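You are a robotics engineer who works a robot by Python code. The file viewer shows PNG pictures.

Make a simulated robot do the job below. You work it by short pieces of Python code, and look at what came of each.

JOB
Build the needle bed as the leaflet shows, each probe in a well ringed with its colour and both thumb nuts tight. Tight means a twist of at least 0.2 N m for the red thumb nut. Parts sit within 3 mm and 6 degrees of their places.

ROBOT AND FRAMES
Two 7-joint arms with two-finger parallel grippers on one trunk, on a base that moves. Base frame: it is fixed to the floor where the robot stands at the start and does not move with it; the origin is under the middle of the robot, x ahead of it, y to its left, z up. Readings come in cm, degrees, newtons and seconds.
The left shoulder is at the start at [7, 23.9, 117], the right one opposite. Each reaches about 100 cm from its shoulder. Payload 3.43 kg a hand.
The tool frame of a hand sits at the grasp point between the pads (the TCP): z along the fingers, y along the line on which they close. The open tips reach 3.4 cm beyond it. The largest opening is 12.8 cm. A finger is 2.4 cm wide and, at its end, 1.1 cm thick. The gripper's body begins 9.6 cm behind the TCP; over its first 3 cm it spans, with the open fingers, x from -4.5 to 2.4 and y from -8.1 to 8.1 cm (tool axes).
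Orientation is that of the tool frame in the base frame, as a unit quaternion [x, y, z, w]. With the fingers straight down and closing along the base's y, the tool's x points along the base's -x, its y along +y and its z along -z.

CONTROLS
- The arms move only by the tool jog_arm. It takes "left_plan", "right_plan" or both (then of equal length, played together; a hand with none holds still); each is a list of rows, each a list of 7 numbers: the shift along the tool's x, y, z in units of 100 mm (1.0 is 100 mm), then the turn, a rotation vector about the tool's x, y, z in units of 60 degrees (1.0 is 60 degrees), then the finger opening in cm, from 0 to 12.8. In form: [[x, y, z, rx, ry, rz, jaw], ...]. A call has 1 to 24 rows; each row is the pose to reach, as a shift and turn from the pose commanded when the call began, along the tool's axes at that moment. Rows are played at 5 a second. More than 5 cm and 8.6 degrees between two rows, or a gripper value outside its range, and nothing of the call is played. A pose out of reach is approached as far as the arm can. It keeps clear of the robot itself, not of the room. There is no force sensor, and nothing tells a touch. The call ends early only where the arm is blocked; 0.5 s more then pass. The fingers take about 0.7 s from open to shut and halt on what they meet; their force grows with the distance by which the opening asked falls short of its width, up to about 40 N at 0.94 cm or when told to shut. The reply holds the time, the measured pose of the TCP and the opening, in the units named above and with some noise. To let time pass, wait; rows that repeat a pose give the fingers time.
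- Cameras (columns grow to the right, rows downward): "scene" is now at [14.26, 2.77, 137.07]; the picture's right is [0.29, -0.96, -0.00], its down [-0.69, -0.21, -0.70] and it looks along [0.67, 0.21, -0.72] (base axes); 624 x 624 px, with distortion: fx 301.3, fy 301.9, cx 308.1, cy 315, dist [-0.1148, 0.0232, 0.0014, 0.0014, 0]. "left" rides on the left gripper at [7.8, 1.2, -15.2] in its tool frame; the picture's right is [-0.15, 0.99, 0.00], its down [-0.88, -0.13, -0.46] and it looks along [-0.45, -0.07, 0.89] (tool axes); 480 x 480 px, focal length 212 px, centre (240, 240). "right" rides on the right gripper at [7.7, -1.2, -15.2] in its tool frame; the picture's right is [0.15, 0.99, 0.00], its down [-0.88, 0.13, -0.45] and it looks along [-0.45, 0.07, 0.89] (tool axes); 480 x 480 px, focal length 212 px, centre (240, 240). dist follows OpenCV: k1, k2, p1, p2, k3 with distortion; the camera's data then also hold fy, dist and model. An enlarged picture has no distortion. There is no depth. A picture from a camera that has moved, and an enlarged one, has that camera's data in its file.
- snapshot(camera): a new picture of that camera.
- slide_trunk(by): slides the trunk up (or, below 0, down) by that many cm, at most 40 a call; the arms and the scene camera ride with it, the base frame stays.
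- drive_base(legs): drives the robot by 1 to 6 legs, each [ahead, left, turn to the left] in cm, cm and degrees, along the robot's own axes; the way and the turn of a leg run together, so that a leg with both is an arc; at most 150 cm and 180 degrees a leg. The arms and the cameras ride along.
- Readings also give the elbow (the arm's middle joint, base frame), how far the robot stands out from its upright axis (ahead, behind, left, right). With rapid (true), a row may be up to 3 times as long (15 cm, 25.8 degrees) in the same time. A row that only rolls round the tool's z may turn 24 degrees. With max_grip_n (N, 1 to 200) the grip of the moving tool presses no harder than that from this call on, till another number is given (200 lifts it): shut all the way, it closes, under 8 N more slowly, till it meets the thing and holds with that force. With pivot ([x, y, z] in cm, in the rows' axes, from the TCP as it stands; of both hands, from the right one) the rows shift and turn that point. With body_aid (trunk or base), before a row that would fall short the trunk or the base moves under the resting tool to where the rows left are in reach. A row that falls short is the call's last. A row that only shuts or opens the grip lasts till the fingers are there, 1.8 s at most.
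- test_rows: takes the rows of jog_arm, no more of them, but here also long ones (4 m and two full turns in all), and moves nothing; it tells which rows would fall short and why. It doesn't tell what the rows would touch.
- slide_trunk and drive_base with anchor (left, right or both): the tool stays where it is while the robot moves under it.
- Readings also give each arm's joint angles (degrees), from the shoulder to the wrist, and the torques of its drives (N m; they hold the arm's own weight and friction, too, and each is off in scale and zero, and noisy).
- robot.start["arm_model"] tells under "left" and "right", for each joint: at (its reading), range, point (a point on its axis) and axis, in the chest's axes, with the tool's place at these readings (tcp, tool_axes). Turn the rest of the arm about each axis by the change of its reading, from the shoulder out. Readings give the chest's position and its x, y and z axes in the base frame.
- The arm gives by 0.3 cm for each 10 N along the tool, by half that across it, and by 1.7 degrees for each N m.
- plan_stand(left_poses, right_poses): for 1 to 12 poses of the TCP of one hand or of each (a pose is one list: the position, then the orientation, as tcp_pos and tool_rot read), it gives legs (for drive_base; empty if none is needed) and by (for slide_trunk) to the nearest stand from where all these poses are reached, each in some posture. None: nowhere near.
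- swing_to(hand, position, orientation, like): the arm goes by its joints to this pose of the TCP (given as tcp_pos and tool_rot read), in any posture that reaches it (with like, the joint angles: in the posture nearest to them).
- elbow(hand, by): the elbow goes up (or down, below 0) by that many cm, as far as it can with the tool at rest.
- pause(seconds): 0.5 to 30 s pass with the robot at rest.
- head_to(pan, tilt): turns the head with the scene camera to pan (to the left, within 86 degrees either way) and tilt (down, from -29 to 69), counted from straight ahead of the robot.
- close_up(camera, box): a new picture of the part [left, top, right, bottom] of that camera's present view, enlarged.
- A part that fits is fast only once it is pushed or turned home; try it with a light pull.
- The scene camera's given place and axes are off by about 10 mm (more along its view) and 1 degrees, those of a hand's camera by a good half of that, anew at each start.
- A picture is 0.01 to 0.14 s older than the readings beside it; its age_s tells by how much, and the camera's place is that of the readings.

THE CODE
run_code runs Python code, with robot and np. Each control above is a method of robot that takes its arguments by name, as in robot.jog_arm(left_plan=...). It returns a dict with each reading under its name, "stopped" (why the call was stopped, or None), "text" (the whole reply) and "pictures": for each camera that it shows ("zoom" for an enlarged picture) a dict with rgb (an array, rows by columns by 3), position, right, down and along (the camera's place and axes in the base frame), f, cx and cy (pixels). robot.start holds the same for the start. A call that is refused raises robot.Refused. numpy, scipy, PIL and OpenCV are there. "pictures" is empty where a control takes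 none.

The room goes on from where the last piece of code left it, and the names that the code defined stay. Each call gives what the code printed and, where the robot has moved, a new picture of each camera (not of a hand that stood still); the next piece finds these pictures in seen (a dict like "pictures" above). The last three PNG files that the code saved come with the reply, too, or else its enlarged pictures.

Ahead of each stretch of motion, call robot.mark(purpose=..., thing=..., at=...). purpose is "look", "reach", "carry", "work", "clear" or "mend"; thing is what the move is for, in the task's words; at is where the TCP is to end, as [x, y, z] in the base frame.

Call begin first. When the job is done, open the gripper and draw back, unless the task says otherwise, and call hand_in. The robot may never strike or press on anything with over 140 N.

Request:
begin()

```text
The code runs in /workdir/runs/start0.
t: 0.0
left_tcp_pos: [55.51, 32.85, 120.68]
left_tool_rot: [0.0, 1.0, 0.0, 0.0]
left_gripper_width: 12.79
left_joint angles: [-30.6, 138.7, 42.7, 97.0, 130.0, -86.0, 36.0]
left_joint torques: [18.46, 9.63, 7.78, -6.69, -0.06, -0.12, 0.07]
left_elbow: [26.14, 50.43, 144.59]
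right_tcp_pos: [51.1, -10.7, 111.3]
right_tool_rot: [0.0, 1.0, 0.0, 0.001]
right_gripper_width: 12.79
right_joint angles: [116.3, 31.0, -94.9, 111.4, -66.0, 90.1, -100.5]
right_joint torques: [23.77, -2.55, 8.93, -4.43, 0.28, 0.01, 0.16]
right_elbow: [41.63, -42.96, 133.72]
trunk travel left (down, up): [-65.0, 29.0]
robot x, y, heading: [0.1, 0.21, 0.2]
stands out: [60.9, 29.9, 59.5, 50.0]
chest position: [0.39, 0.05, 116.93]
chest axes: [[1.0, 0.0, -0.0038], [0.0, 1.0, -0.0006], [0.0038, 0.0006, 1.0]]
head pan, tilt: [17.1, 45.6]
at 0 s; pictures: scene, right, left
```

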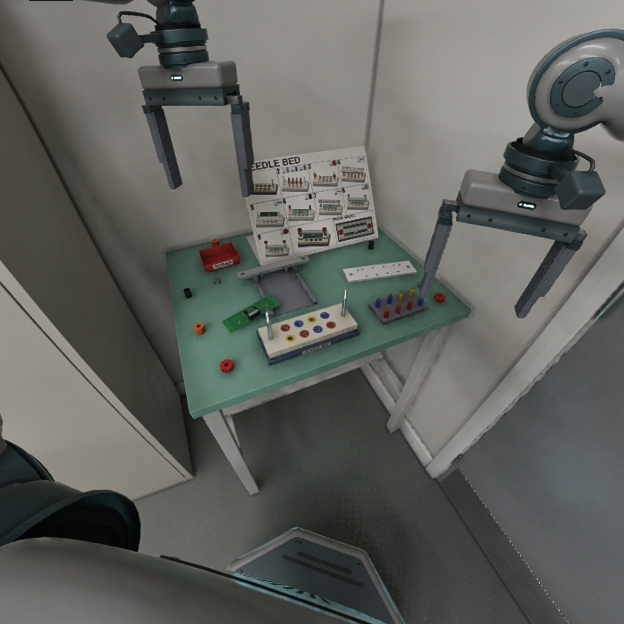

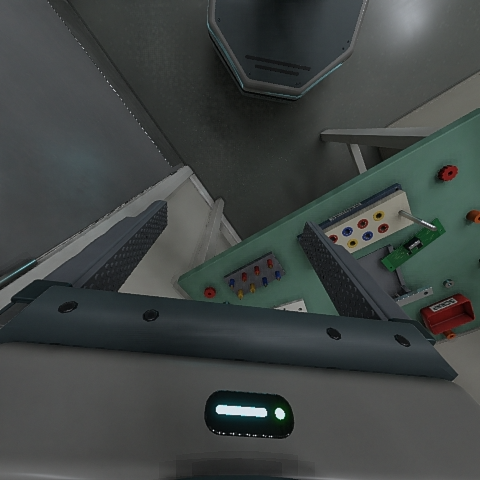

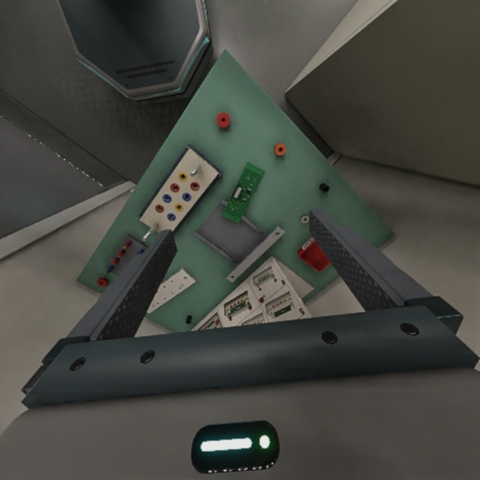

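```python
from PIL import Image
import os
def save(p,name):
    Image.fromarray(p['rgb']).save(name)
r=robot.close_up(camera='scene',box=[240,135,385,280]); save(r['pictures']['zoom'],'a.png'); print(r['text']); print({k:v for k,v in r['pictures']['zoom'].items() if k!='rgb'}, r['pictures']['zoom']['rgb'].shape)
r=robot.close_up(camera='scene',box=[160,220,330,390]); save(r['pictures']['zoom'],'b.png')
r=robot.close_up(camera='scene',box=[300,220,470,390]); save(r['pictures']['zoom'],'c.png')
print(robot.start.keys())
print(robot.start['arm_model'])
```

```text
4.05 times; it has an f, cx and cy of its own
{'position': array([ 14.26,   2.77, 137.07]), 'right': array([ 2.939e-01, -9.558e-01, -5.000e-04]), 'down': array([-0.6856, -0.2105, -0.6969]), 'along': array([ 0.666 ,  0.2052, -0.7172]), 'f': 1219.9, 'cx': 293.9, 'cy': 765.7, 'age_s': 0.037} (624, 624, 3)
dict_keys(['stopped', 'text', 't', 'left_tcp_pos', 'left_tool_rot', 'left_gripper_width', 'left_joint angles', 'left_joint torques', 'left_elbow', 'right_tcp_pos', 'right_tool_rot', 'right_gripper_width', 'right_joint angles', 'right_joint torques', 'right_elbow', 'trunk travel left (down, up)', 'robot x, y, heading', 'stands out', 'chest position', 'chest axes', 'head pan, tilt', 'pictures', 'arm_model'])
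{'left': {'at': [-30.57, 138.68, 42.67, 96.95, 130.03, -86.01, 35.96], 'range': [[-66.0, 170.0], [-23.0, 147.0], [-147.0, 147.0], [2.0, 144.0], [-164.0, 164.0], [-115.0, 115.0], [-172.0, 172.0]], 'point': [[6.56, 16.26, 0.07], [6.56, 23.87, 0.08], [11.43, 32.35, 8.41], [25.62, 50.48, 27.91], [35.9, 46.11, 29.32], [54.4, 32.71, 27.85], [54.44, 32.72, 22.35]], 'axis': [[0.0, -1.0, -0.0006], [0.863, 0.0003, -0.5053], [-0.3795, -0.6598, -0.6486], [0.3397, 0.5527, -0.761], [-0.8083, 0.5852, 0.0642], [-0.5867, -0.8098, -0.0048], [-0.0072, -0.0007, 1.0]], 'slides': [False, False, False, False, False, False, False], 'tcp': [54.57, 32.73, 4.25], 'tool_axes': [[-1.0, -0.0006, -0.0072], [-0.0006, 1.0, 0.0007], [0.0072, 0.0007, -1.0]]}, 'right': {'at': [116.32, 31.02, -94.89, 111.38, -66.02, 90.1, -100.54], 'range': [[-66.0, 170.0], [-23.0, 147.0], [-147.0, 147.0], [2.0, 144.0], [-164.0, 164.0], [-115.0, 115.0], [-172.0, 172.0]], 'point': [[6.56, -16.4, 0.05], [6.56, -24.02, 0.05], [16.41, -30.64, 4.96], [41.02, -43.32, 16.94], [45.92, -33.28, 18.32], [50.13, -10.78, 18.41], [50.17, -10.78, 12.91]], 'axis': [[0.0, -1.0, -0.0006], [0.4468, 0.0006, -0.8946], [0.7667, -0.5155, 0.3826], [-0.4059, 0.0725, 0.911], [0.1837, 0.983, 0.0036], [-0.983, 0.1837, -0.0065], [0.0068, 0.0007, -1.0]], 'slides': [False, False, False, False, False, False, False], 'tcp': [50.29, -10.76, -5.19], 'tool_axes': [[-1.0, 0.0009, -0.0068], [0.0009, 1.0, 0.0007], [0.0068, 0.0007, -1.0]]}}
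at 0 s; pictures: a.png, b.png, c.png
```

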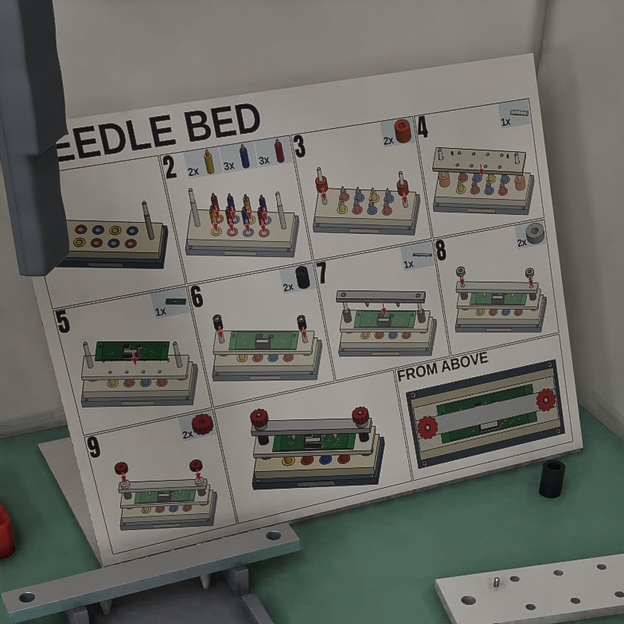

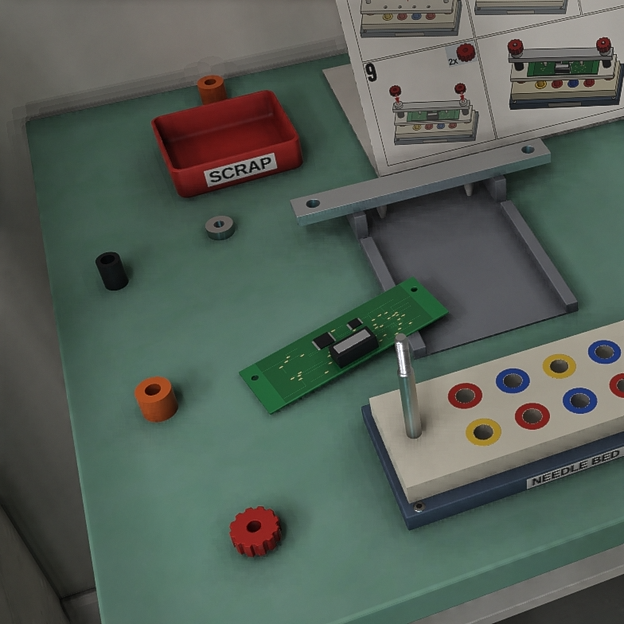

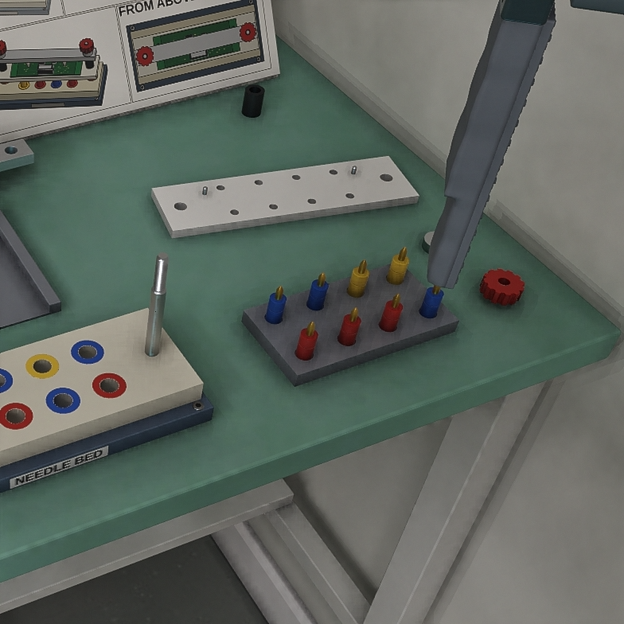

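```python
def zoom(cam,box,name):
    r=robot.close_up(camera=cam,box=box); p=r['pictures']['zoom']; save(p,name); return p
zoom('scene',[275,155,335,215],'a.png')
zoom('scene',[325,145,385,205],'b.png')
zoom('scene',[290,200,380,290],'c.png')
```

```text
at 0 s; pictures: a.png, b.png, c.png
```

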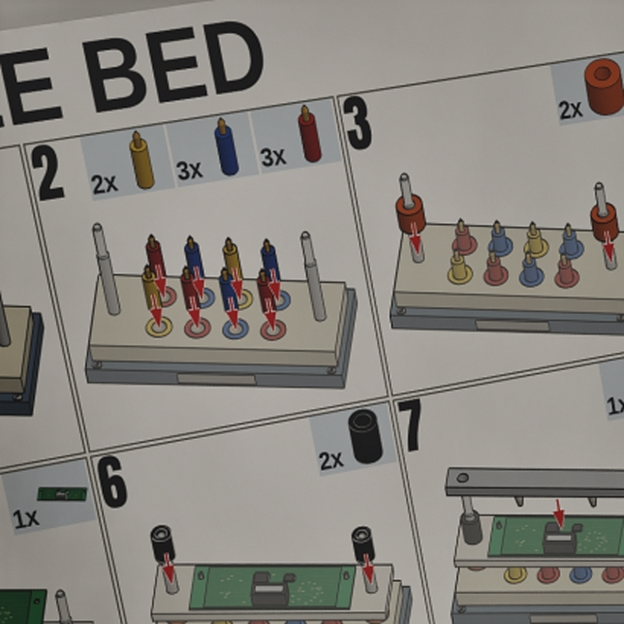

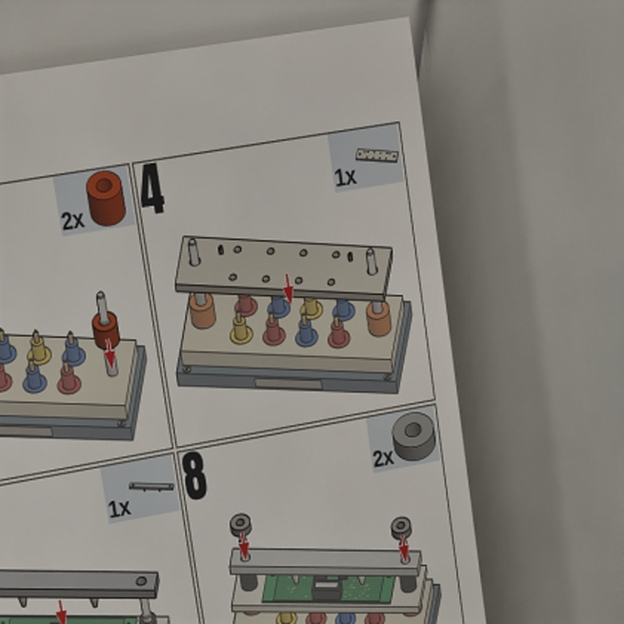

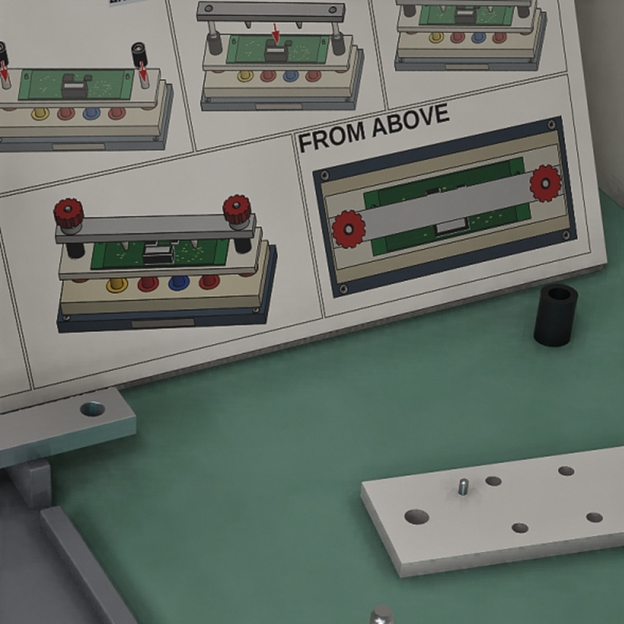

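```python
zoom('scene',[250,190,320,260],'a.png')
zoom('scene',[310,175,380,245],'b.png')
zoom('scene',[245,165,305,225],'c.png')
```

```text
at 0 s; pictures: a.png, b.png, c.png
```

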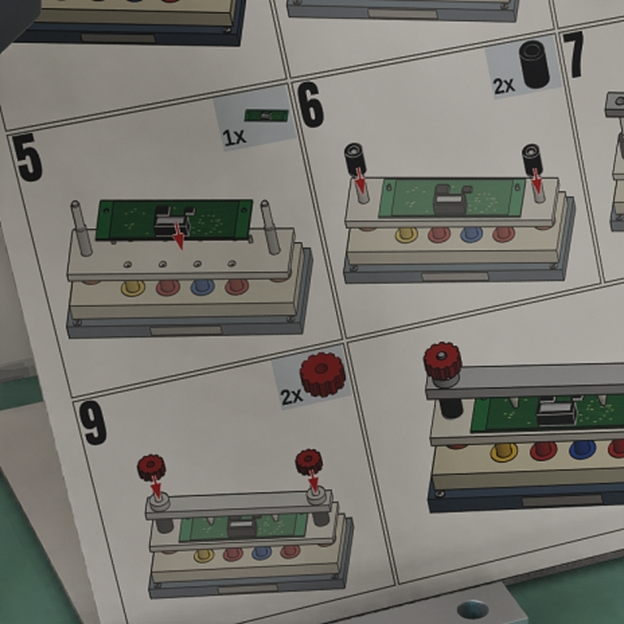

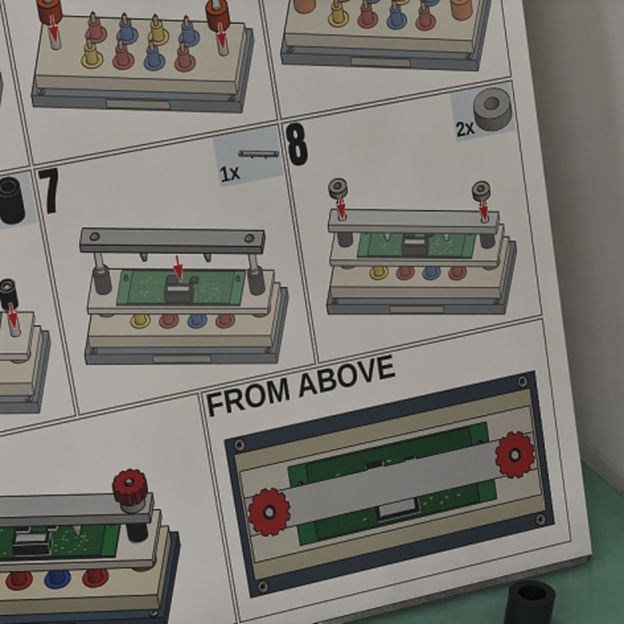

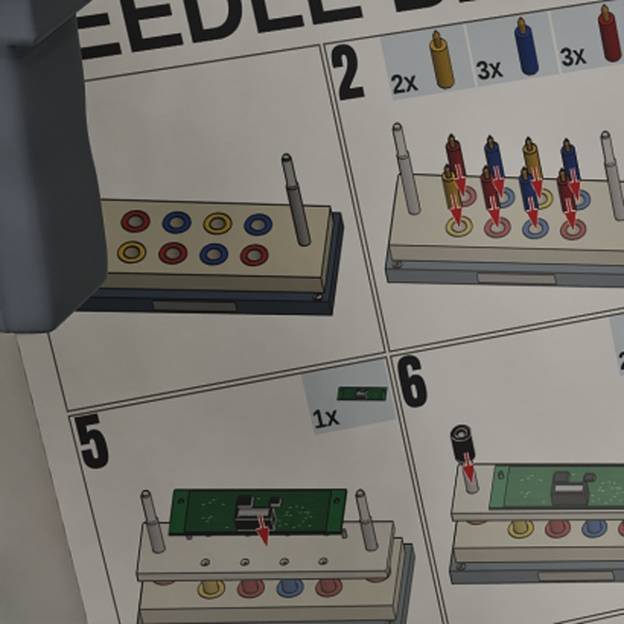

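```python
import cv2
from scipy.spatial.transform import Rotation as Rot
S0=robot.start['pictures']
for k,p in S0.items(): print(k,{a:b for a,b in p.items() if a!='rgb'})
zL=zoom('left',[70,90,290,310],'a.png')
zR=zoom('right',[290,140,480,330],'b.png')
zR2=zoom('right',[170,200,340,370],'c.png')
for p in (zL,zR,zR2): print({a:b for a,b in p.items() if a!='rgb'},p['rgb'].shape)
```

```text
scene {'position': array([ 14.26,   2.77, 137.07]), 'right': array([ 2.939e-01, -9.558e-01, -5.000e-04]), 'down': array([-0.6856, -0.2105, -0.6969]), 'along': array([ 0.666 ,  0.2052, -0.7172]), 'f': 301.3, 'cx': 308.1, 'cy': 315.0, 'fy': 301.9, 'dist': array([-0.1148,  0.0232,  0.0014,  0.0014,  0.    ]), 'model': 'radial', 'age_s': 0.037}
right {'position': array([ 43.54, -11.69, 126.46]), 'right': array([-1.475e-01,  9.891e-01, -3.000e-04]), 'down': array([0.8807, 0.1316, 0.4551]), 'along': array([ 0.4501,  0.0668, -0.8904]), 'f': 212.5, 'cx': 240.0, 'cy': 240.0, 'age_s': 0.048}
left {'position': array([ 47.76,  33.93, 135.98]), 'right': array([1.446e-01, 9.895e-01, 3.000e-04]), 'down': array([ 0.8807, -0.1289,  0.4558]), 'along': array([ 0.4511, -0.0656, -0.8901]), 'f': 212.5, 'cx': 240.0, 'cy': 240.0, 'age_s': 0.026}
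{'position': array([ 47.76,  33.93, 135.98]), 'right': array([1.446e-01, 9.895e-01, 3.000e-04]), 'down': array([ 0.8807, -0.1289,  0.4558]), 'along': array([ 0.4511, -0.0656, -0.8901]), 'f': 463.6, 'cx': 370.9, 'cy': 327.3, 'age_s': 0.026} (480, 480, 3)
{'position': array([ 43.54, -11.69, 126.46]), 'right': array([-1.475e-01,  9.891e-01, -3.000e-04]), 'down': array([0.8807, 0.1316, 0.4551]), 'along': array([ 0.4501,  0.0668, -0.8904]), 'f': 536.8, 'cx': -126.3, 'cy': 252.6, 'age_s': 0.048} (480, 480, 3)
{'position': array([ 43.54, -11.69, 126.46]), 'right': array([-1.475e-01,  9.891e-01, -3.000e-04]), 'down': array([0.8807, 0.1316, 0.4551]), 'along': array([ 0.4501,  0.0668, -0.8904]), 'f': 599.9, 'cx': 197.6, 'cy': 112.9, 'age_s': 0.048} (480, 480, 3)
at 0 s; pictures: a.png, b.png, c.png
```

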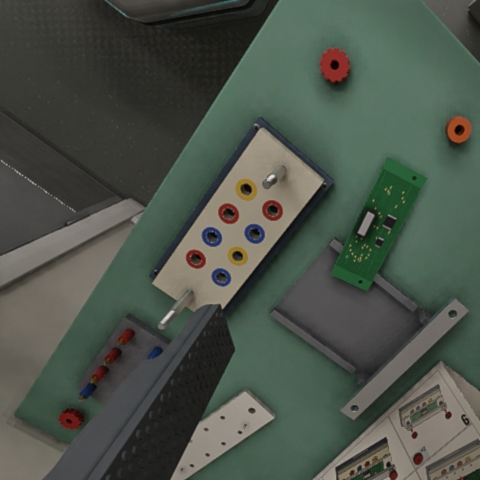

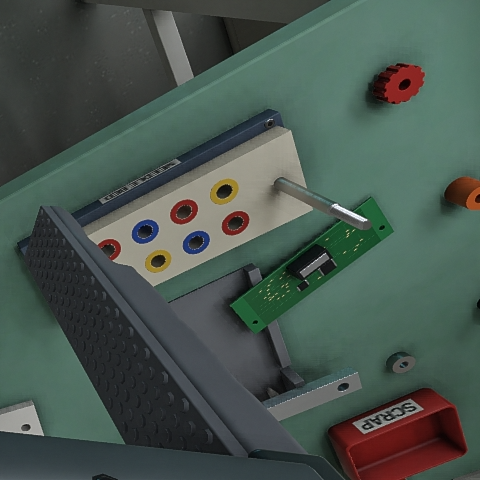

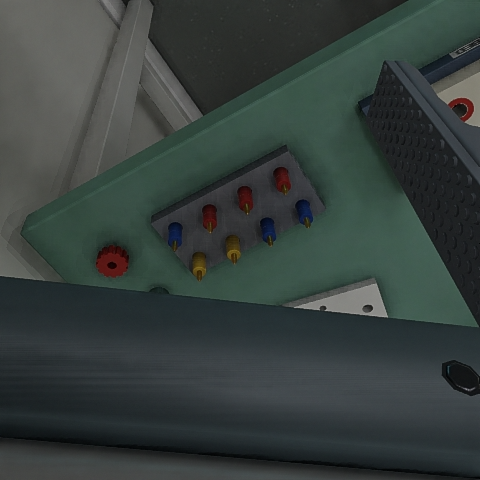

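```python
def ray(p,u,v):
    if 'dist' in p and p.get('dist') is not None:
        K=np.array([[p['f'],0,p['cx']],[0,p.get('fy',p['f']),p['cy']],[0,0,1]])
        x,y=cv2.undistortPointsIter(np.array([[[u,v]]],float),K,np.array(p['dist']),None,None,(3,100,1e-9))[0,0]
    else:
        x=(u-p['cx'])/p['f']; y=(v-p['cy'])/p.get('fy',p['f'])
    d=x*np.array(p['right'])+y*np.array(p['down'])+np.array(p['along'])
    return np.array(p['position'],float), d/np.linalg.norm(d)
def tri(obs):
    A=np.zeros((3,3));b=np.zeros(3);R=[]
    for p,u,v in obs:
        o,d=ray(p,u,v);M=np.eye(3)-np.outer(d,d);A+=M;b+=M@o;R.append((o,M))
    X=np.linalg.solve(A,b)
    return X.round(2),[round(float(np.linalg.norm(M@(X-o))),2) for o,M in R]
def onz(p,u,v,z):
    o,d=ray(p,u,v);return (o+d*(z-o[2])/d[2])
def proj(p,X):
    d=np.array(X,float)-p['position'];x=d@p['right']/(d@p['along']);y=d@p['down']/(d@p['along'])
    if 'dist' in p:
        k1,k2,p1,p2,k3=p['dist'];r2=x*x+y*y;g=1+k1*r2+k2*r2*r2
        x,y=x*g+2*p1*x*y+p2*(r2+2*x*x),y*g+p1*(r2+2*y*y)+2*p2*x*y
    return np.array([p['cx']+p['f']*x,p['cy']+p.get('fy',p['f'])*y])
zb=zoom('scene',[160,220,330,390],'a.png'); zc=zoom('scene',[300,220,470,390],'b.png')
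print('yellow well',tri([(zb,484,432),(zL,246,189),(zR,225,191)]))
print('red well back',tri([(zb,465,395),(zL,272,210),(zR,235,222)]))
print('red well front R',tri([(zc,109,385),(zL,196,259)]))
print('blue well back R',tri([(zc,87,351),(zL,221,276)]))
print('nut L',tri([(zb,254,526),(zL,335,65),(zR,404,84)]))
print('nut R',tri([(zc,503,282),(zL,70,420),(zR2,112,265)]))
print('post L top',tri([(zb,401,338),(zL,268,184),(zR,368,225)]))
print('post L bot',tri([(zb,413,434),(zR,279,184)]))
print('post R top',tri([(zc,162,259),(zL,162,326)]))
print('pcb hole L',tri([(zb,254,378),(zL,415,177),(zR,381,228)]))
print('pcb hole R',tri([(zb,414,290),(zL,362,283),(zR,255,322)]))
print('bar hole L',tri([(zb,313,203),(zL,453,314),(zR,343,387)]))
print('bar hole R',tri([(zb,528,150),(zL,355,409)]))
print('plate hole L',tri([(zc,180,206),(zL,252,409),(zR2,367,308)]))
print('washer L',tri([(zb,219,224),(zR,403,365)]))
print('orange L',tri([(zb,153,388),(zL,459,130)]))
print('table corner FL',tri([(S0['scene'],192,414),(S0['left'],224,50)]))
print('table corner FR',tri([(zc,620,330),(zL,17,415),(zR2,22,229)]))
zoom('scene',[215,260,325,370],'c.png')
```

```text
yellow well (array([54.95, 19.35, 84.59]), [0.12, 0.31, 0.2])
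red well back (array([57.56, 21.57, 84.52]), [0.13, 0.32, 0.25])
red well front R (array([61.91, 11.56, 84.43]), [0.29, 0.29])
blue well back R (array([64.37, 13.81, 84.54]), [0.22, 0.22])
nut L (array([44.9 , 30.77, 82.85]), [0.16, 0.16, 0.22])
nut R (array([ 82.56, -14.15,  83.01]), [0.42, 0.52, 0.17])
post L top (array([53.61, 23.75, 93.06]), [0.03, 0.26, 0.24])
post L bot (array([53.63, 23.84, 84.18]), [0.02, 0.02])
post R top (array([66.01,  9.53, 92.82]), [0.38, 0.38])
pcb hole L (array([57.08, 37.63, 81.42]), [0.1, 0.11, 0.18])
pcb hole R (array([68.19, 29.86, 82.49]), [0.09, 0.41, 0.35])
bar hole L (array([73.11, 40.35, 84.6 ]), [0.09, 0.3, 0.33])
bar hole R (array([86.07, 26.26, 84.05]), [0.25, 0.25])
plate hole L (array([85.15, 11.4 , 82.22]), [0.19, 0.34, 0.19])
washer L (array([70.81, 47.86, 82.31]), [0.12, 0.12])
orange L (array([52.77, 42.53, 83.48]), [0.02, 0.02])
table corner FL (array([33.  , 32.94, 81.06]), [0.09, 0.09])
table corner FR (array([ 81.63, -23.08,  81.09]), [0.24, 0.69, 0.46])
at 0 s; pictures: a.png, b.png, c.png
```

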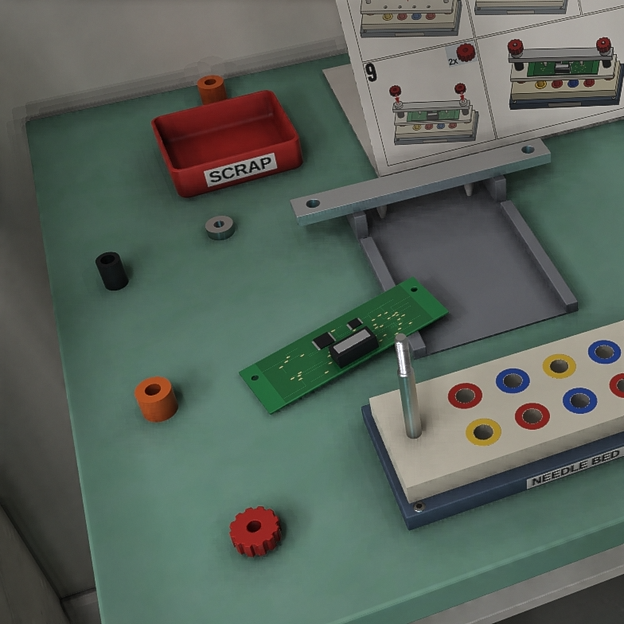

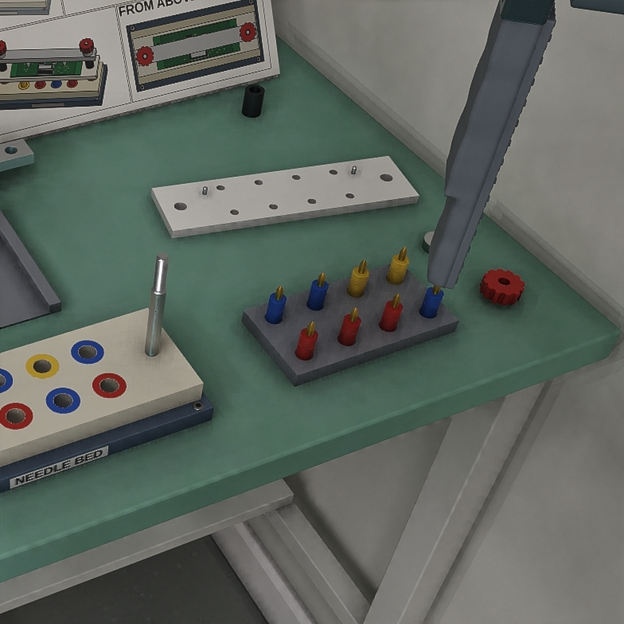

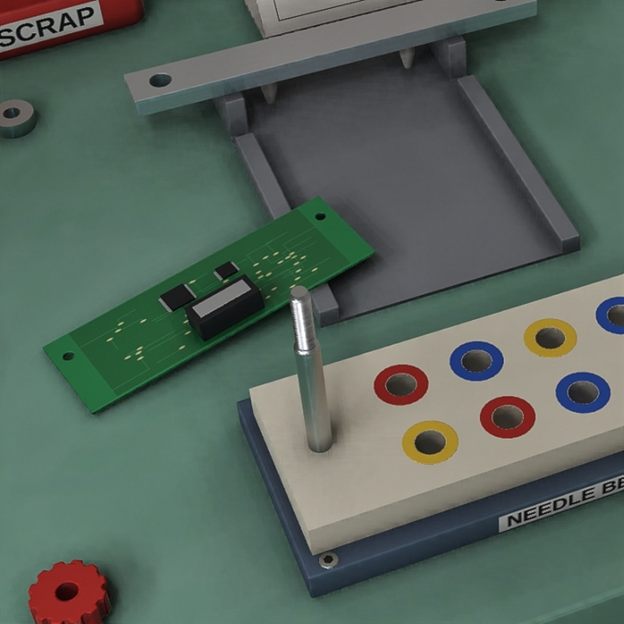

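```python
th=np.radians(41);C0=np.array([59.8,16.65])
def T(P):
    d=np.array(P[:2])-C0;return np.array([d@[np.cos(th),np.sin(th)],d@[-np.sin(th),np.cos(th)]]).round(1)
sc=S0['scene']
for n,(u,v,z) in dict(wallA=(362,372,0),wallB=(432,477,0),wallC=(545,620,0),cab=(192,477,0),cab2=(140,495,0),cab3=(178,395,0),legFL=(254,492,0),legFR=(391,431,0),base=(298,528,25),base2=(368,556,25),tabBL=(167,252,81.1),tabFL=(192,414,81.1),tabFR=(471,311,81.1),blackR=(371,247,81.1),or2=(215,241,83.3),blackL=(187,296,81.1),leafTR=(364,146,110),leafBR=(377,240,81.1),leafBL=(263,266,81.1),nutR=(440,297,82.5),washR=(421,285,81.5),probe=(386,312,84)).items():
    P=onz(sc,u,v,z);print(n,P.round(1),T(P))
print(T([0,0]),T([7,23.9]),T([7,-23.9]))
r=robot.snapshot(camera='right');print(r.keys(), r['text'])
for i in range(5):
    r=robot.snapshot(camera='right');print(r['pictures']['right']['position'],r['pictures']['right']['along'])
import inspect
print([m for m in dir(robot) if not m.startswith('_')])
```

```text
wallA [109.2   1.7   0. ] [ 27.5 -43.7]
wallB [ 64.4 -37.5   0. ] [-32.  -43.9]
wallC [ 26.3 -78.3   0. ] [-87.6 -49.7]
cab [34.  61.4  0. ] [ 9.9 50.7]
cab2 [19.8 78.9  0. ] [10.7 73.2]
cab3 [66.8 89.5  0. ] [53.1 50.3]
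legFL [37.2 33.5  0. ] [-6.  27.5]
legFR [ 80.5 -17.5   0. ] [ -6.8 -39.4]
base [27.3 10.3 25. ] [-28.7  16.5]
base2 [ 26.1 -12.5  25. ] [-44.6   0.1]
tabBL [80.6 73.3 81.1] [52.9 29.1]
tabFL [32.9 33.  81.1] [-9.6 30. ]
tabFR [ 80.7 -23.   81.1] [-10.2 -43.6]
blackR [102.9   7.9  81.1] [ 26.8 -34.8]
or2 [88.1 58.2 83.3] [48.6 12.8]
blackL [63.4 53.7 81.1] [27.  25.6]
leafTR [112.4  15.3 110. ] [ 38.8 -35.5]
leafBR [107.9   6.6  81.1] [ 29.7 -39.2]
leafBL [82.3 38.4 81.1] [31.3  1.6]
nutR [ 82.1 -14.1  82.5] [ -3.3 -37.9]
washR [87.1 -9.  81.5] [  3.7 -37.3]
probe [70.3 -0.3 84. ] [ -3.2 -19.7]
[-56.1  26.7] [-35.1  40.1] [-66.5   4. ]
dict_keys(['stopped', 'text', 'taken', 'pictures']) taken
[ 43.54 -11.69 126.46] [ 0.4501  0.0668 -0.8904]
[ 43.54 -11.69 126.46] [ 0.4501  0.0668 -0.8904]
[ 43.54 -11.69 126.46] [ 0.4501  0.0668 -0.8904]
[ 43.54 -11.69 126.46] [ 0.4501  0.0668 -0.8904]
[ 43.54 -11.69 126.46] [ 0.4501  0.0668 -0.8904]
['Refused', 'start']
at 0 s; pictures: none, as the robot has not moved
```

```python
print('base corners',tri([(sc,298,528),(S0['right'],296,92),(S0['left'],180,78)]))
print('base corners',tri([(sc,368,553),(S0['right'],245,86),(S0['left'],125,86)]))
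robot.mark(purpose='look',thing='free room on the left before driving',at=[55.5,32.9,120.7])
r=robot.head_to(pan=82,tilt=35);print(r['text'])
```

```text
base corners (array([25.89, 10.14, 23.05]), [1.67, 1.63, 2.33])
base corners (array([ 26.25, -11.77,  27.43]), [0.45, 1.75, 2.16])
t: 1.8
left_tcp_pos: [55.5, 32.88, 120.66]
left_tool_rot: [0.0, 1.0, -0.001, -0.001]
left_gripper_width: 12.79
left_joint angles: [-30.6, 138.7, 42.7, 96.9, 130.1, -86.0, 35.9]
left_joint torques: [18.45, 10.03, 7.85, -6.9, -0.06, -0.13, 0.08]
left_elbow: [26.14, 50.43, 144.59]
right_tcp_pos: [51.12, -10.66, 111.32]
right_tool_rot: [0.0, 1.0, -0.001, 0.0]
right_gripper_width: 12.79
right_joint angles: [116.3, 30.9, -94.9, 111.2, -66.0, 90.2, -100.6]
right_joint torques: [23.45, -2.51, 8.85, -4.27, 0.28, 0.0, 0.13]
right_elbow: [41.49, -43.06, 133.68]
trunk travel left (down, up): [-65.0, 29.0]
robot x, y, heading: [0.1, 0.21, 0.2]
stands out: [60.9, 29.9, 59.5, 49.9]
chest position: [0.39, 0.06, 116.93]
chest axes: [[1.0, 0.0, -0.0038], [0.0, 1.0, -0.0006], [0.0038, 0.0006, 1.0]]
head pan, tilt: [82.0, 35.0]
at 2 s; pictures: scene
```

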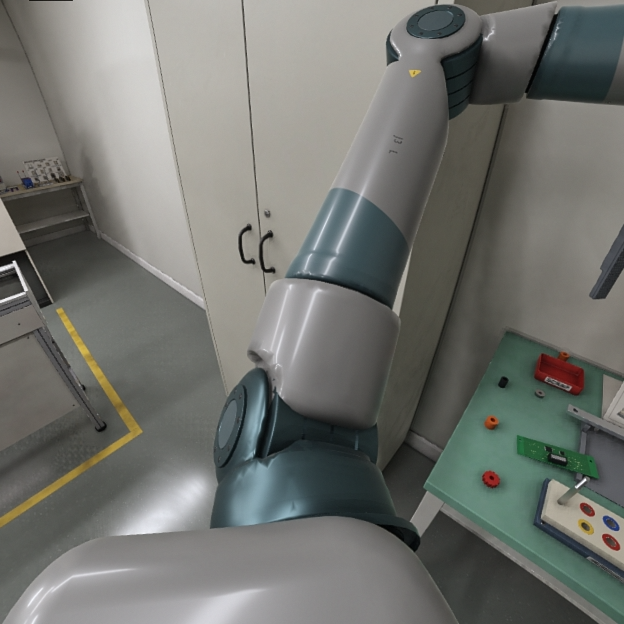

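```python
p=seen['scene']
for n,(u,v,z) in dict(yellow=(140,432,0),wheel=(101,428,0),cabL=(226,395,0),cabR=(385,473,0),wallback=(410,443,0),wb2=(203,308,0),tabBL=(506,330,81.1),tabFL=(425,485,81.1),leg=(420,530,60)).items():
    P=onz(p,u,v,z);print(n,P.round(1),T(P))
AM=robot.start['arm_model']
def fk(hand,q):
    m=AM[hand];R=np.eye(3);t=np.zeros(3);pts=[]
    for i in range(7):
        a=np.array(m['axis'][i]);a=a/np.linalg.norm(a);c=np.array(m['point'][i])
        pts.append(R@c+t)
        Ri=Rot.from_rotvec(a*np.radians(q[i]-m['at'][i])).as_matrix()
        t=R@(c-Ri@c)+t;R=R@Ri
    return R@np.array(m['tcp'])+t,R@np.array(m['tool_axes']).T,np.array(pts)
r=robot.test_rows(left_plan=[[2.2,0,0,0,0,0,12.8]]);print(r)
r=robot.test_rows(left_plan=[[2.2,0,2,0,0,0,12.8]]);print(r)
r=robot.test_rows(left_plan=[[3,0,3,0,0,0,12.8]]);print(r)
```

```text
yellow [-70.7 111.2   0. ] [-36.5 156.9]
wheel [-94.1 115.7   0. ] [-51.2 175.7]
cabL [-25.5 131.8   0. ] [ 11.2 142.9]
cabR [51.6 73.5  0. ] [31.1 48.2]
wallback [69.5 86.5  0. ] [53.1 46.3]
wb2 [-52.6 229.1   0. ] [ 54.5 234.1]
tabBL [80.6 74.  81.1] [53.3 29.7]
tabFL [32.3 32.8 81.1] [-10.2  30.2]
leg [36.  31.1 60. ] [-8.5 26.6]
{'stopped': None, 'text': 'every row is in reach', 'every row is in reach': '', 'pictures': {}}
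{'stopped': None, 'text': 'left hand would fall short: row 1 (row 1: joint 4 at its end (1 is at the shoulder); short by 2.9 cm and 0.0 degrees; the last pose is in reach with the trunk moved by -10.0 cm; with body_aid the robot looks for a place from which the rows are in reach)', 'left hand would fall short': 'row 1 (row 1: joint 4 at its end (1 is at the shoulder); short by 2.9 cm and 0.0 degrees; the last pose is in reach with the trunk moved by -10.0 cm; with body_aid the robot looks for a place from which the rows are in reach)', 'pictures': {}}
{'stopped': None, 'text': 'left hand would fall short: row 1 (row 1: joint 4 at its end (1 is at the shoulder); short by 14.8 cm and 0.0 degrees; the last pose is in reach with the trunk moved by 25.0 cm; with body_aid the robot looks for a place from which the rows are in reach)', 'left hand would fall short': 'row 1 (row 1: joint 4 at its end (1 is at the shoulder); short by 14.8 cm and 0.0 degrees; the last pose is in reach with the trunk moved by 25.0 cm; with body_aid the robot looks for a place from which the rows are in reach)', 'pictures': {}}
at 2 s; pictures: scene
```

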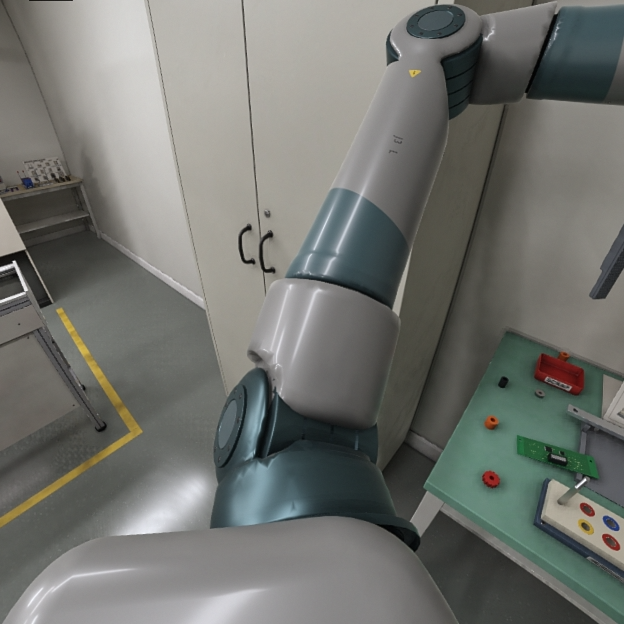

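```python
robot.mark(purpose='clear',thing='left hand, away from the cabinet',at=[34,32.9,120.7])
rows=[[2.15*s,0,0,0,0,0,12.8] for s in (0.1,0.28,0.5,0.72,0.9,1.0)]
r=robot.jog_arm(left_plan=rows);print(r['stopped'],r['left_tcp_pos'],r['left_elbow'],r['stands out'])
if r['stopped'] is None:
    robot.mark(purpose='reach',thing='the table with the needle bed',at=[52,41,111])
    r=robot.drive_base(legs=[[11.7,12.4,41]]);print(r['stopped'],r['robot x, y, heading'])
    r=robot.head_to(pan=-40,tilt=50);print(r['text'])
```

```text
None [33.68, 32.77, 120.8] [12.25, 58.83, 141.2] [55.7, 29.9, 67.6, 49.9]
None [6.25, 16.04, 41.8]
t: 9.3
left_tcp_pos: [10.02, 62.4, 120.81]
left_tool_rot: [-0.355, 0.935, -0.001, 0.0]
left_gripper_width: 12.79
left_joint angles: [-7.2, 122.0, 43.2, 130.1, 135.6, -91.7, 55.5]
left_joint torques: [8.11, 14.26, 6.26, -7.24, -0.03, -0.11, 0.08]
left_elbow: [-23.52, 67.75, 140.98]
right_tcp_pos: [51.86, 41.49, 111.31]
right_tool_rot: [-0.354, 0.935, -0.001, 0.0]
right_gripper_width: 12.79
right_joint angles: [116.2, 31.0, -95.0, 111.3, -66.1, 90.1, -100.6]
right_joint torques: [23.38, -2.84, 8.78, -4.33, 0.25, 0.02, 0.16]
right_elbow: [66.22, 10.76, 133.86]
trunk travel left (down, up): [-65.1, 28.9]
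robot x, y, heading: [6.25, 16.04, 41.7]
stands out: [55.7, 29.9, 67.6, 50.0]
chest position: [6.68, 15.82, 117.0]
chest axes: [[0.7485, 0.6631, -0.003], [-0.6631, 0.7485, -0.0008], [0.0017, 0.0026, 1.0]]
head pan, tilt: [-40.0, 50.0]
at 9 s; pictures: scene, right, left
```

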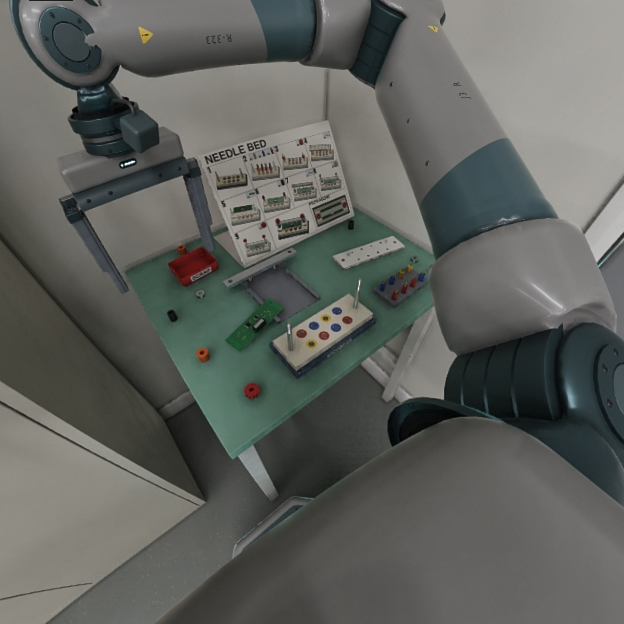

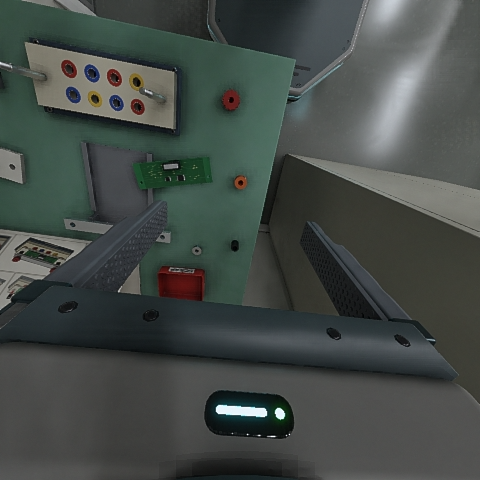

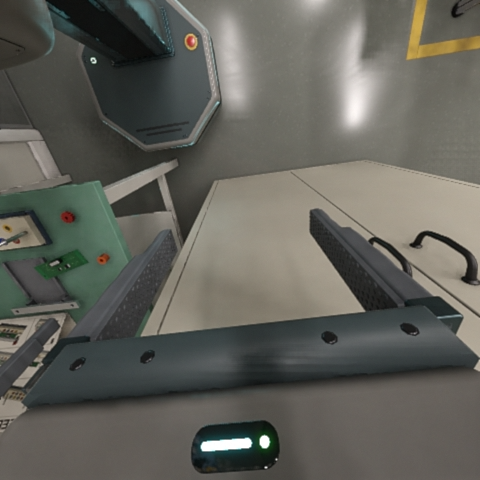

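```python
R1=r
P1=dict(seen)
z1=zoom('right',[20,20,190,190],'a.png')
z2=zoom('scene',[355,225,459,329],'b.png')
z3=zoom('scene',[270,270,380,380],'c.png')
for p in (z1,z2,z3): print({a:b for a,b in p.items() if a!='rgb'})
```

```text
{'position': array([ 46.76,  35.5 , 126.43]), 'right': array([-0.7652,  0.6438, -0.0016]), 'down': array([0.5736, 0.6828, 0.4527]), 'along': array([ 0.2925,  0.3455, -0.8917]), 'f': 599.9, 'cx': 621.2, 'cy': 621.2, 'age_s': 0.05}
{'position': array([ 19.14,  19.38, 136.48]), 'right': array([ 0.0274, -0.9996,  0.0026]), 'down': array([-0.7671, -0.0227, -0.6412]), 'along': array([ 0.641 ,  0.0156, -0.7674]), 'f': 1712.9, 'cx': -267.3, 'cy': 537.2, 'age_s': 0.038}
{'position': array([ 19.14,  19.38, 136.48]), 'right': array([ 0.0274, -0.9996,  0.0026]), 'down': array([-0.7671, -0.0227, -0.6412]), 'along': array([ 0.641 ,  0.0156, -0.7674]), 'f': 1694.0, 'cx': 215.8, 'cy': 255.1, 'age_s': 0.038}
at 9 s; pictures: a.png, b.png, c.png
```

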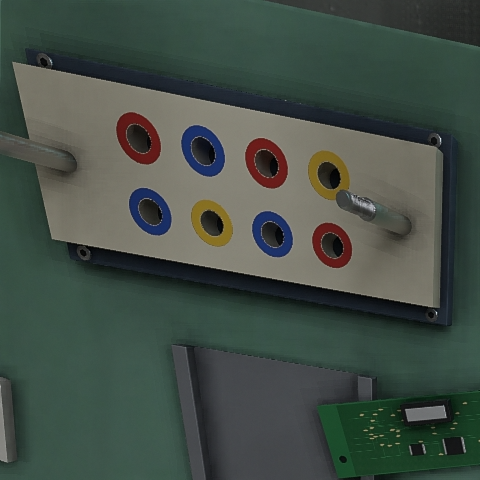

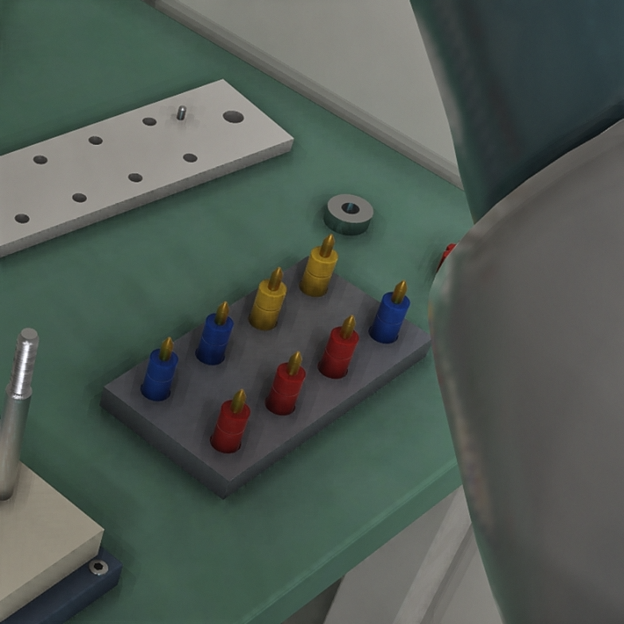

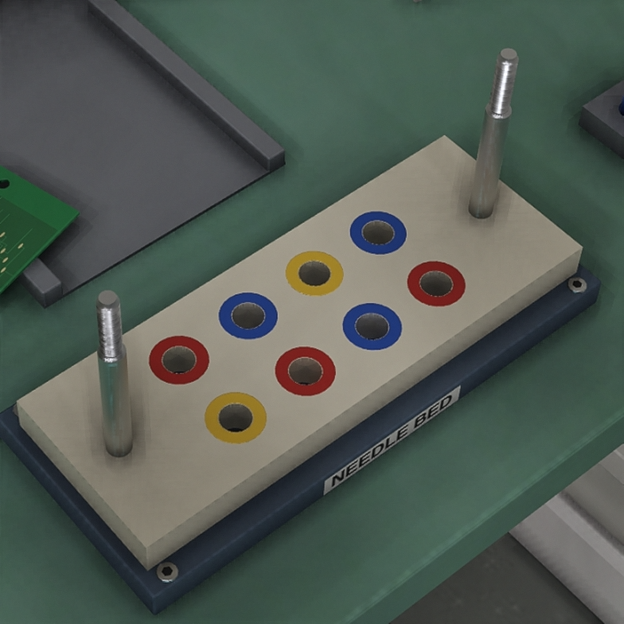

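```python
zf1=zoom('right',[120,180,200,260],'a.png')
zf2=zoom('right',[280,200,360,280],'b.png')
zf3=zoom('scene',[50,130,230,310],'c.png')
```

```text
at 9 s; pictures: a.png, b.png, c.png
```

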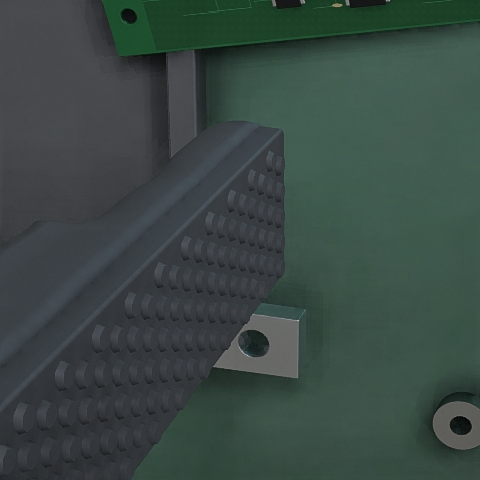

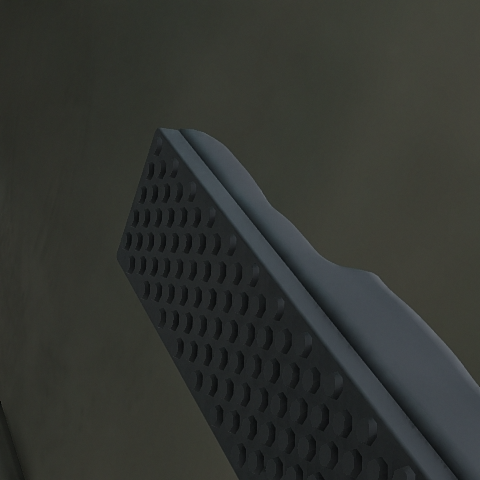

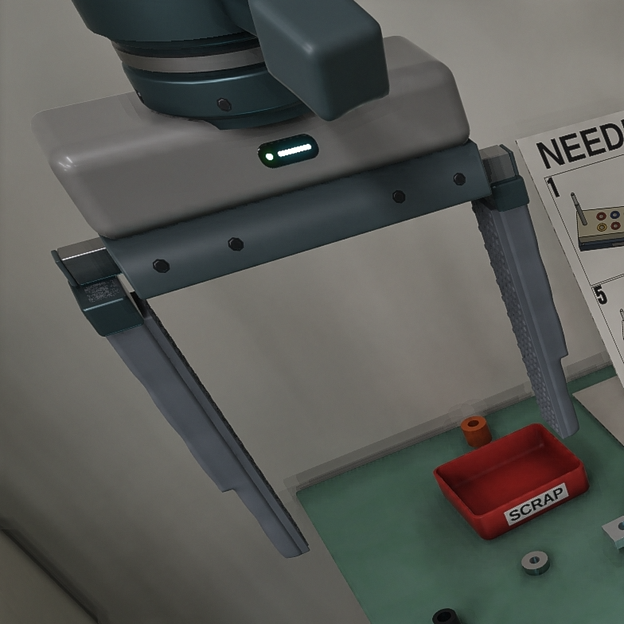

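```python
from scipy.optimize import least_squares
from scipy.ndimage import map_coordinates, gaussian_filter
np.set_printoptions(precision=3,suppress=True,linewidth=150)
RT=Rot.from_euler('z',41,degrees=True).as_matrix();OT=np.array([59.8,16.65,0])
def toT(P): return (np.array(P,float)-OT)@RT
def toW(P): return np.array(P,float)@RT.T+OT
def tcpT(r,h='right'):
    return toT(r[h+'_tcp_pos']),RT.T@Rot.from_quat(r[h+'_tool_rot']).as_matrix()
def camR(p):
    M=np.array([p['right'],p['down'],p['along']]).T;U,_,V=np.linalg.svd(M);return U@V
ms=[]
for rr,pp in ((robot.start,S0['right']),(R1,P1['right'])):
    Rt=Rot.from_quat(rr['right_tool_rot']).as_matrix();ms.append((Rt.T@(pp['position']-rr['right_tcp_pos']),Rt.T@camR(pp)));print(ms[-1])
MP=np.mean([m[0] for m in ms],0);MR=Rot.from_matrix([m[1] for m in ms]).mean().as_matrix()
def toolcam(p,d=np.zeros(6)):
    R=MR@Rot.from_rotvec(d[3:]).as_matrix()
    return dict(p,position=MP+d[:3],right=R[:,0],down=R[:,1],along=R[:,2])
for z,pts in ((zf1,[(1.2,-6.4,3.4),(-1.2,-6.4,3.4)]),(zf2,[(1.2,6.4,3.4),(-1.2,6.4,3.4)])):
    for X in pts: print(X,proj(toolcam(z),X))
for n,o in dict(tip_redL=[(zc,312,322),(z2,241,390),(zR2,285,195)],tip_blueL=[(zc,280,286),(z2,169,338),(zR2,308,226)],tip_yR=[(zc,404,247),(z2,331,235),(zR2,199,279)],tip_blueR=[(z2,404,281),(zR2,175,251)],
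  bodytop_redL=[(zc,309,335),(z2,235,408)],rack=[(zc,296,376),(z2,226,483),(zR2,287,152)],rack2=[(zc,243,314),(z2,104,390),(zR2,326,211)],
  yw=[(z1,329,175),(z3,236,417)],bw=[(z1,150,211),(z3,378,232)],postL=[(z1,344,200),(z3,108,298)]).items():
    X,e=tri(o);print(n,toT(X),e)
```

```text
(array([  7.53 ,  -0.99 , -15.175]), array([[ 0.148, -0.882, -0.448],
       [ 0.989,  0.132,  0.067],
       [ 0.   , -0.453,  0.891]]))
(array([  7.799,  -1.139, -15.112]), array([[ 0.147, -0.882, -0.449],
       [ 0.989,  0.131,  0.067],
       [-0.   , -0.454,  0.891]]))
(1.2, -6.4, 3.4) [303.485 132.077]
(-1.2, -6.4, 3.4) [303.376 278.142]
(1.2, 6.4, 3.4) [171.413 129.312]
(-1.2, 6.4, 3.4) [128.878 263.421]
tip_redL [ -3.266 -19.898  85.67 ] [0.03, 0.15, 0.18]
tip_blueL [  0.567 -19.772  85.83 ] [0.03, 0.09, 0.06]
tip_yR [  0.444 -30.569  85.88 ] [0.03, 0.13, 0.13]
tip_blueR [ -3.5   -30.533  85.98 ] [0.23, 0.23]
bodytop_redL [ -3.452 -19.763  84.62 ] [0.02, 0.02]
rack [ -4.697 -18.389  82.19 ] [0.03, 0.19, 0.18]
rack2 [  2.311 -18.346  82.34 ] [0.16, 0.19, 0.34]
yw [-1.968  5.342 84.59 ] [0.12, 0.12]
bw [ 1.375 -4.972 84.58 ] [0.18, 0.18]
postL [-0.196  9.499 93.19 ] [0.05, 0.05]
at 9 s; pictures: none, as the robot has not moved
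```

```python
for i in range(5):
    r=robot.pause(seconds=0.5);p=robot.snapshot(camera='right')['pictures']['right']
    Rt=Rot.from_quat(r['right_tool_rot']).as_matrix()
    P,Rr,_=fk('right',r['right_joint angles']);Cx=np.array(r['chest axes']).T
    print(r['right_tcp_pos'],r['right_tool_rot'],p['position'],p['along'],p['right'],Rt.T@(p['position']-r['right_tcp_pos']),Cx@P+r['chest position'],r['right_joint torques'],r['right_gripper_width'])
```

```text
[51.86, 41.49, 111.31] [-0.354, 0.935, -0.001, 0.0] [ 46.76  35.5  126.43] [ 0.292  0.345 -0.892] [-0.765  0.644 -0.002] [  7.799  -1.139 -15.112] [ 51.523  41.118 111.531] [23.7, -2.35, 8.93, -4.51, 0.33, 0.07, 0.11] 12.79
[51.86, 41.49, 111.31] [-0.354, 0.935, -0.001, 0.0] [ 46.76  35.5  126.43] [ 0.292  0.345 -0.892] [-0.765  0.644 -0.002] [  7.799  -1.139 -15.112] [ 51.523  41.118 111.531] [23.52, -2.5, 8.82, -4.41, 0.26, 0.01, 0.15] 12.79
[51.86, 41.49, 111.31] [-0.354, 0.935, -0.001, 0.0] [ 46.76  35.5  126.43] [ 0.292  0.345 -0.892] [-0.765  0.644 -0.002] [  7.799  -1.139 -15.112] [ 51.523  41.118 111.531] [23.68, -2.34, 8.9, -4.2, 0.31, 0.01, 0.11] 12.79
[51.86, 41.49, 111.31] [-0.354, 0.935, -0.001, 0.0] [ 46.76  35.5  126.43] [ 0.292  0.345 -0.892] [-0.765  0.644 -0.002] [  7.799  -1.139 -15.112] [ 51.523  41.118 111.531] [23.7, -2.09, 8.77, -4.65, 0.31, 0.01, 0.15] 12.79
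[51.86, 41.49, 111.31] [-0.354, 0.935, -0.001, 0.0] [ 46.76  35.5  126.43] [ 0.292  0.345 -0.892] [-0.765  0.644 -0.002] [  7.799  -1.139 -15.112] [ 51.523  41.118 111.531] [23.71, -2.27, 8.47, -4.25, 0.25, 0.05, 0.18] 12.79
at 12 s; pictures: scene
```

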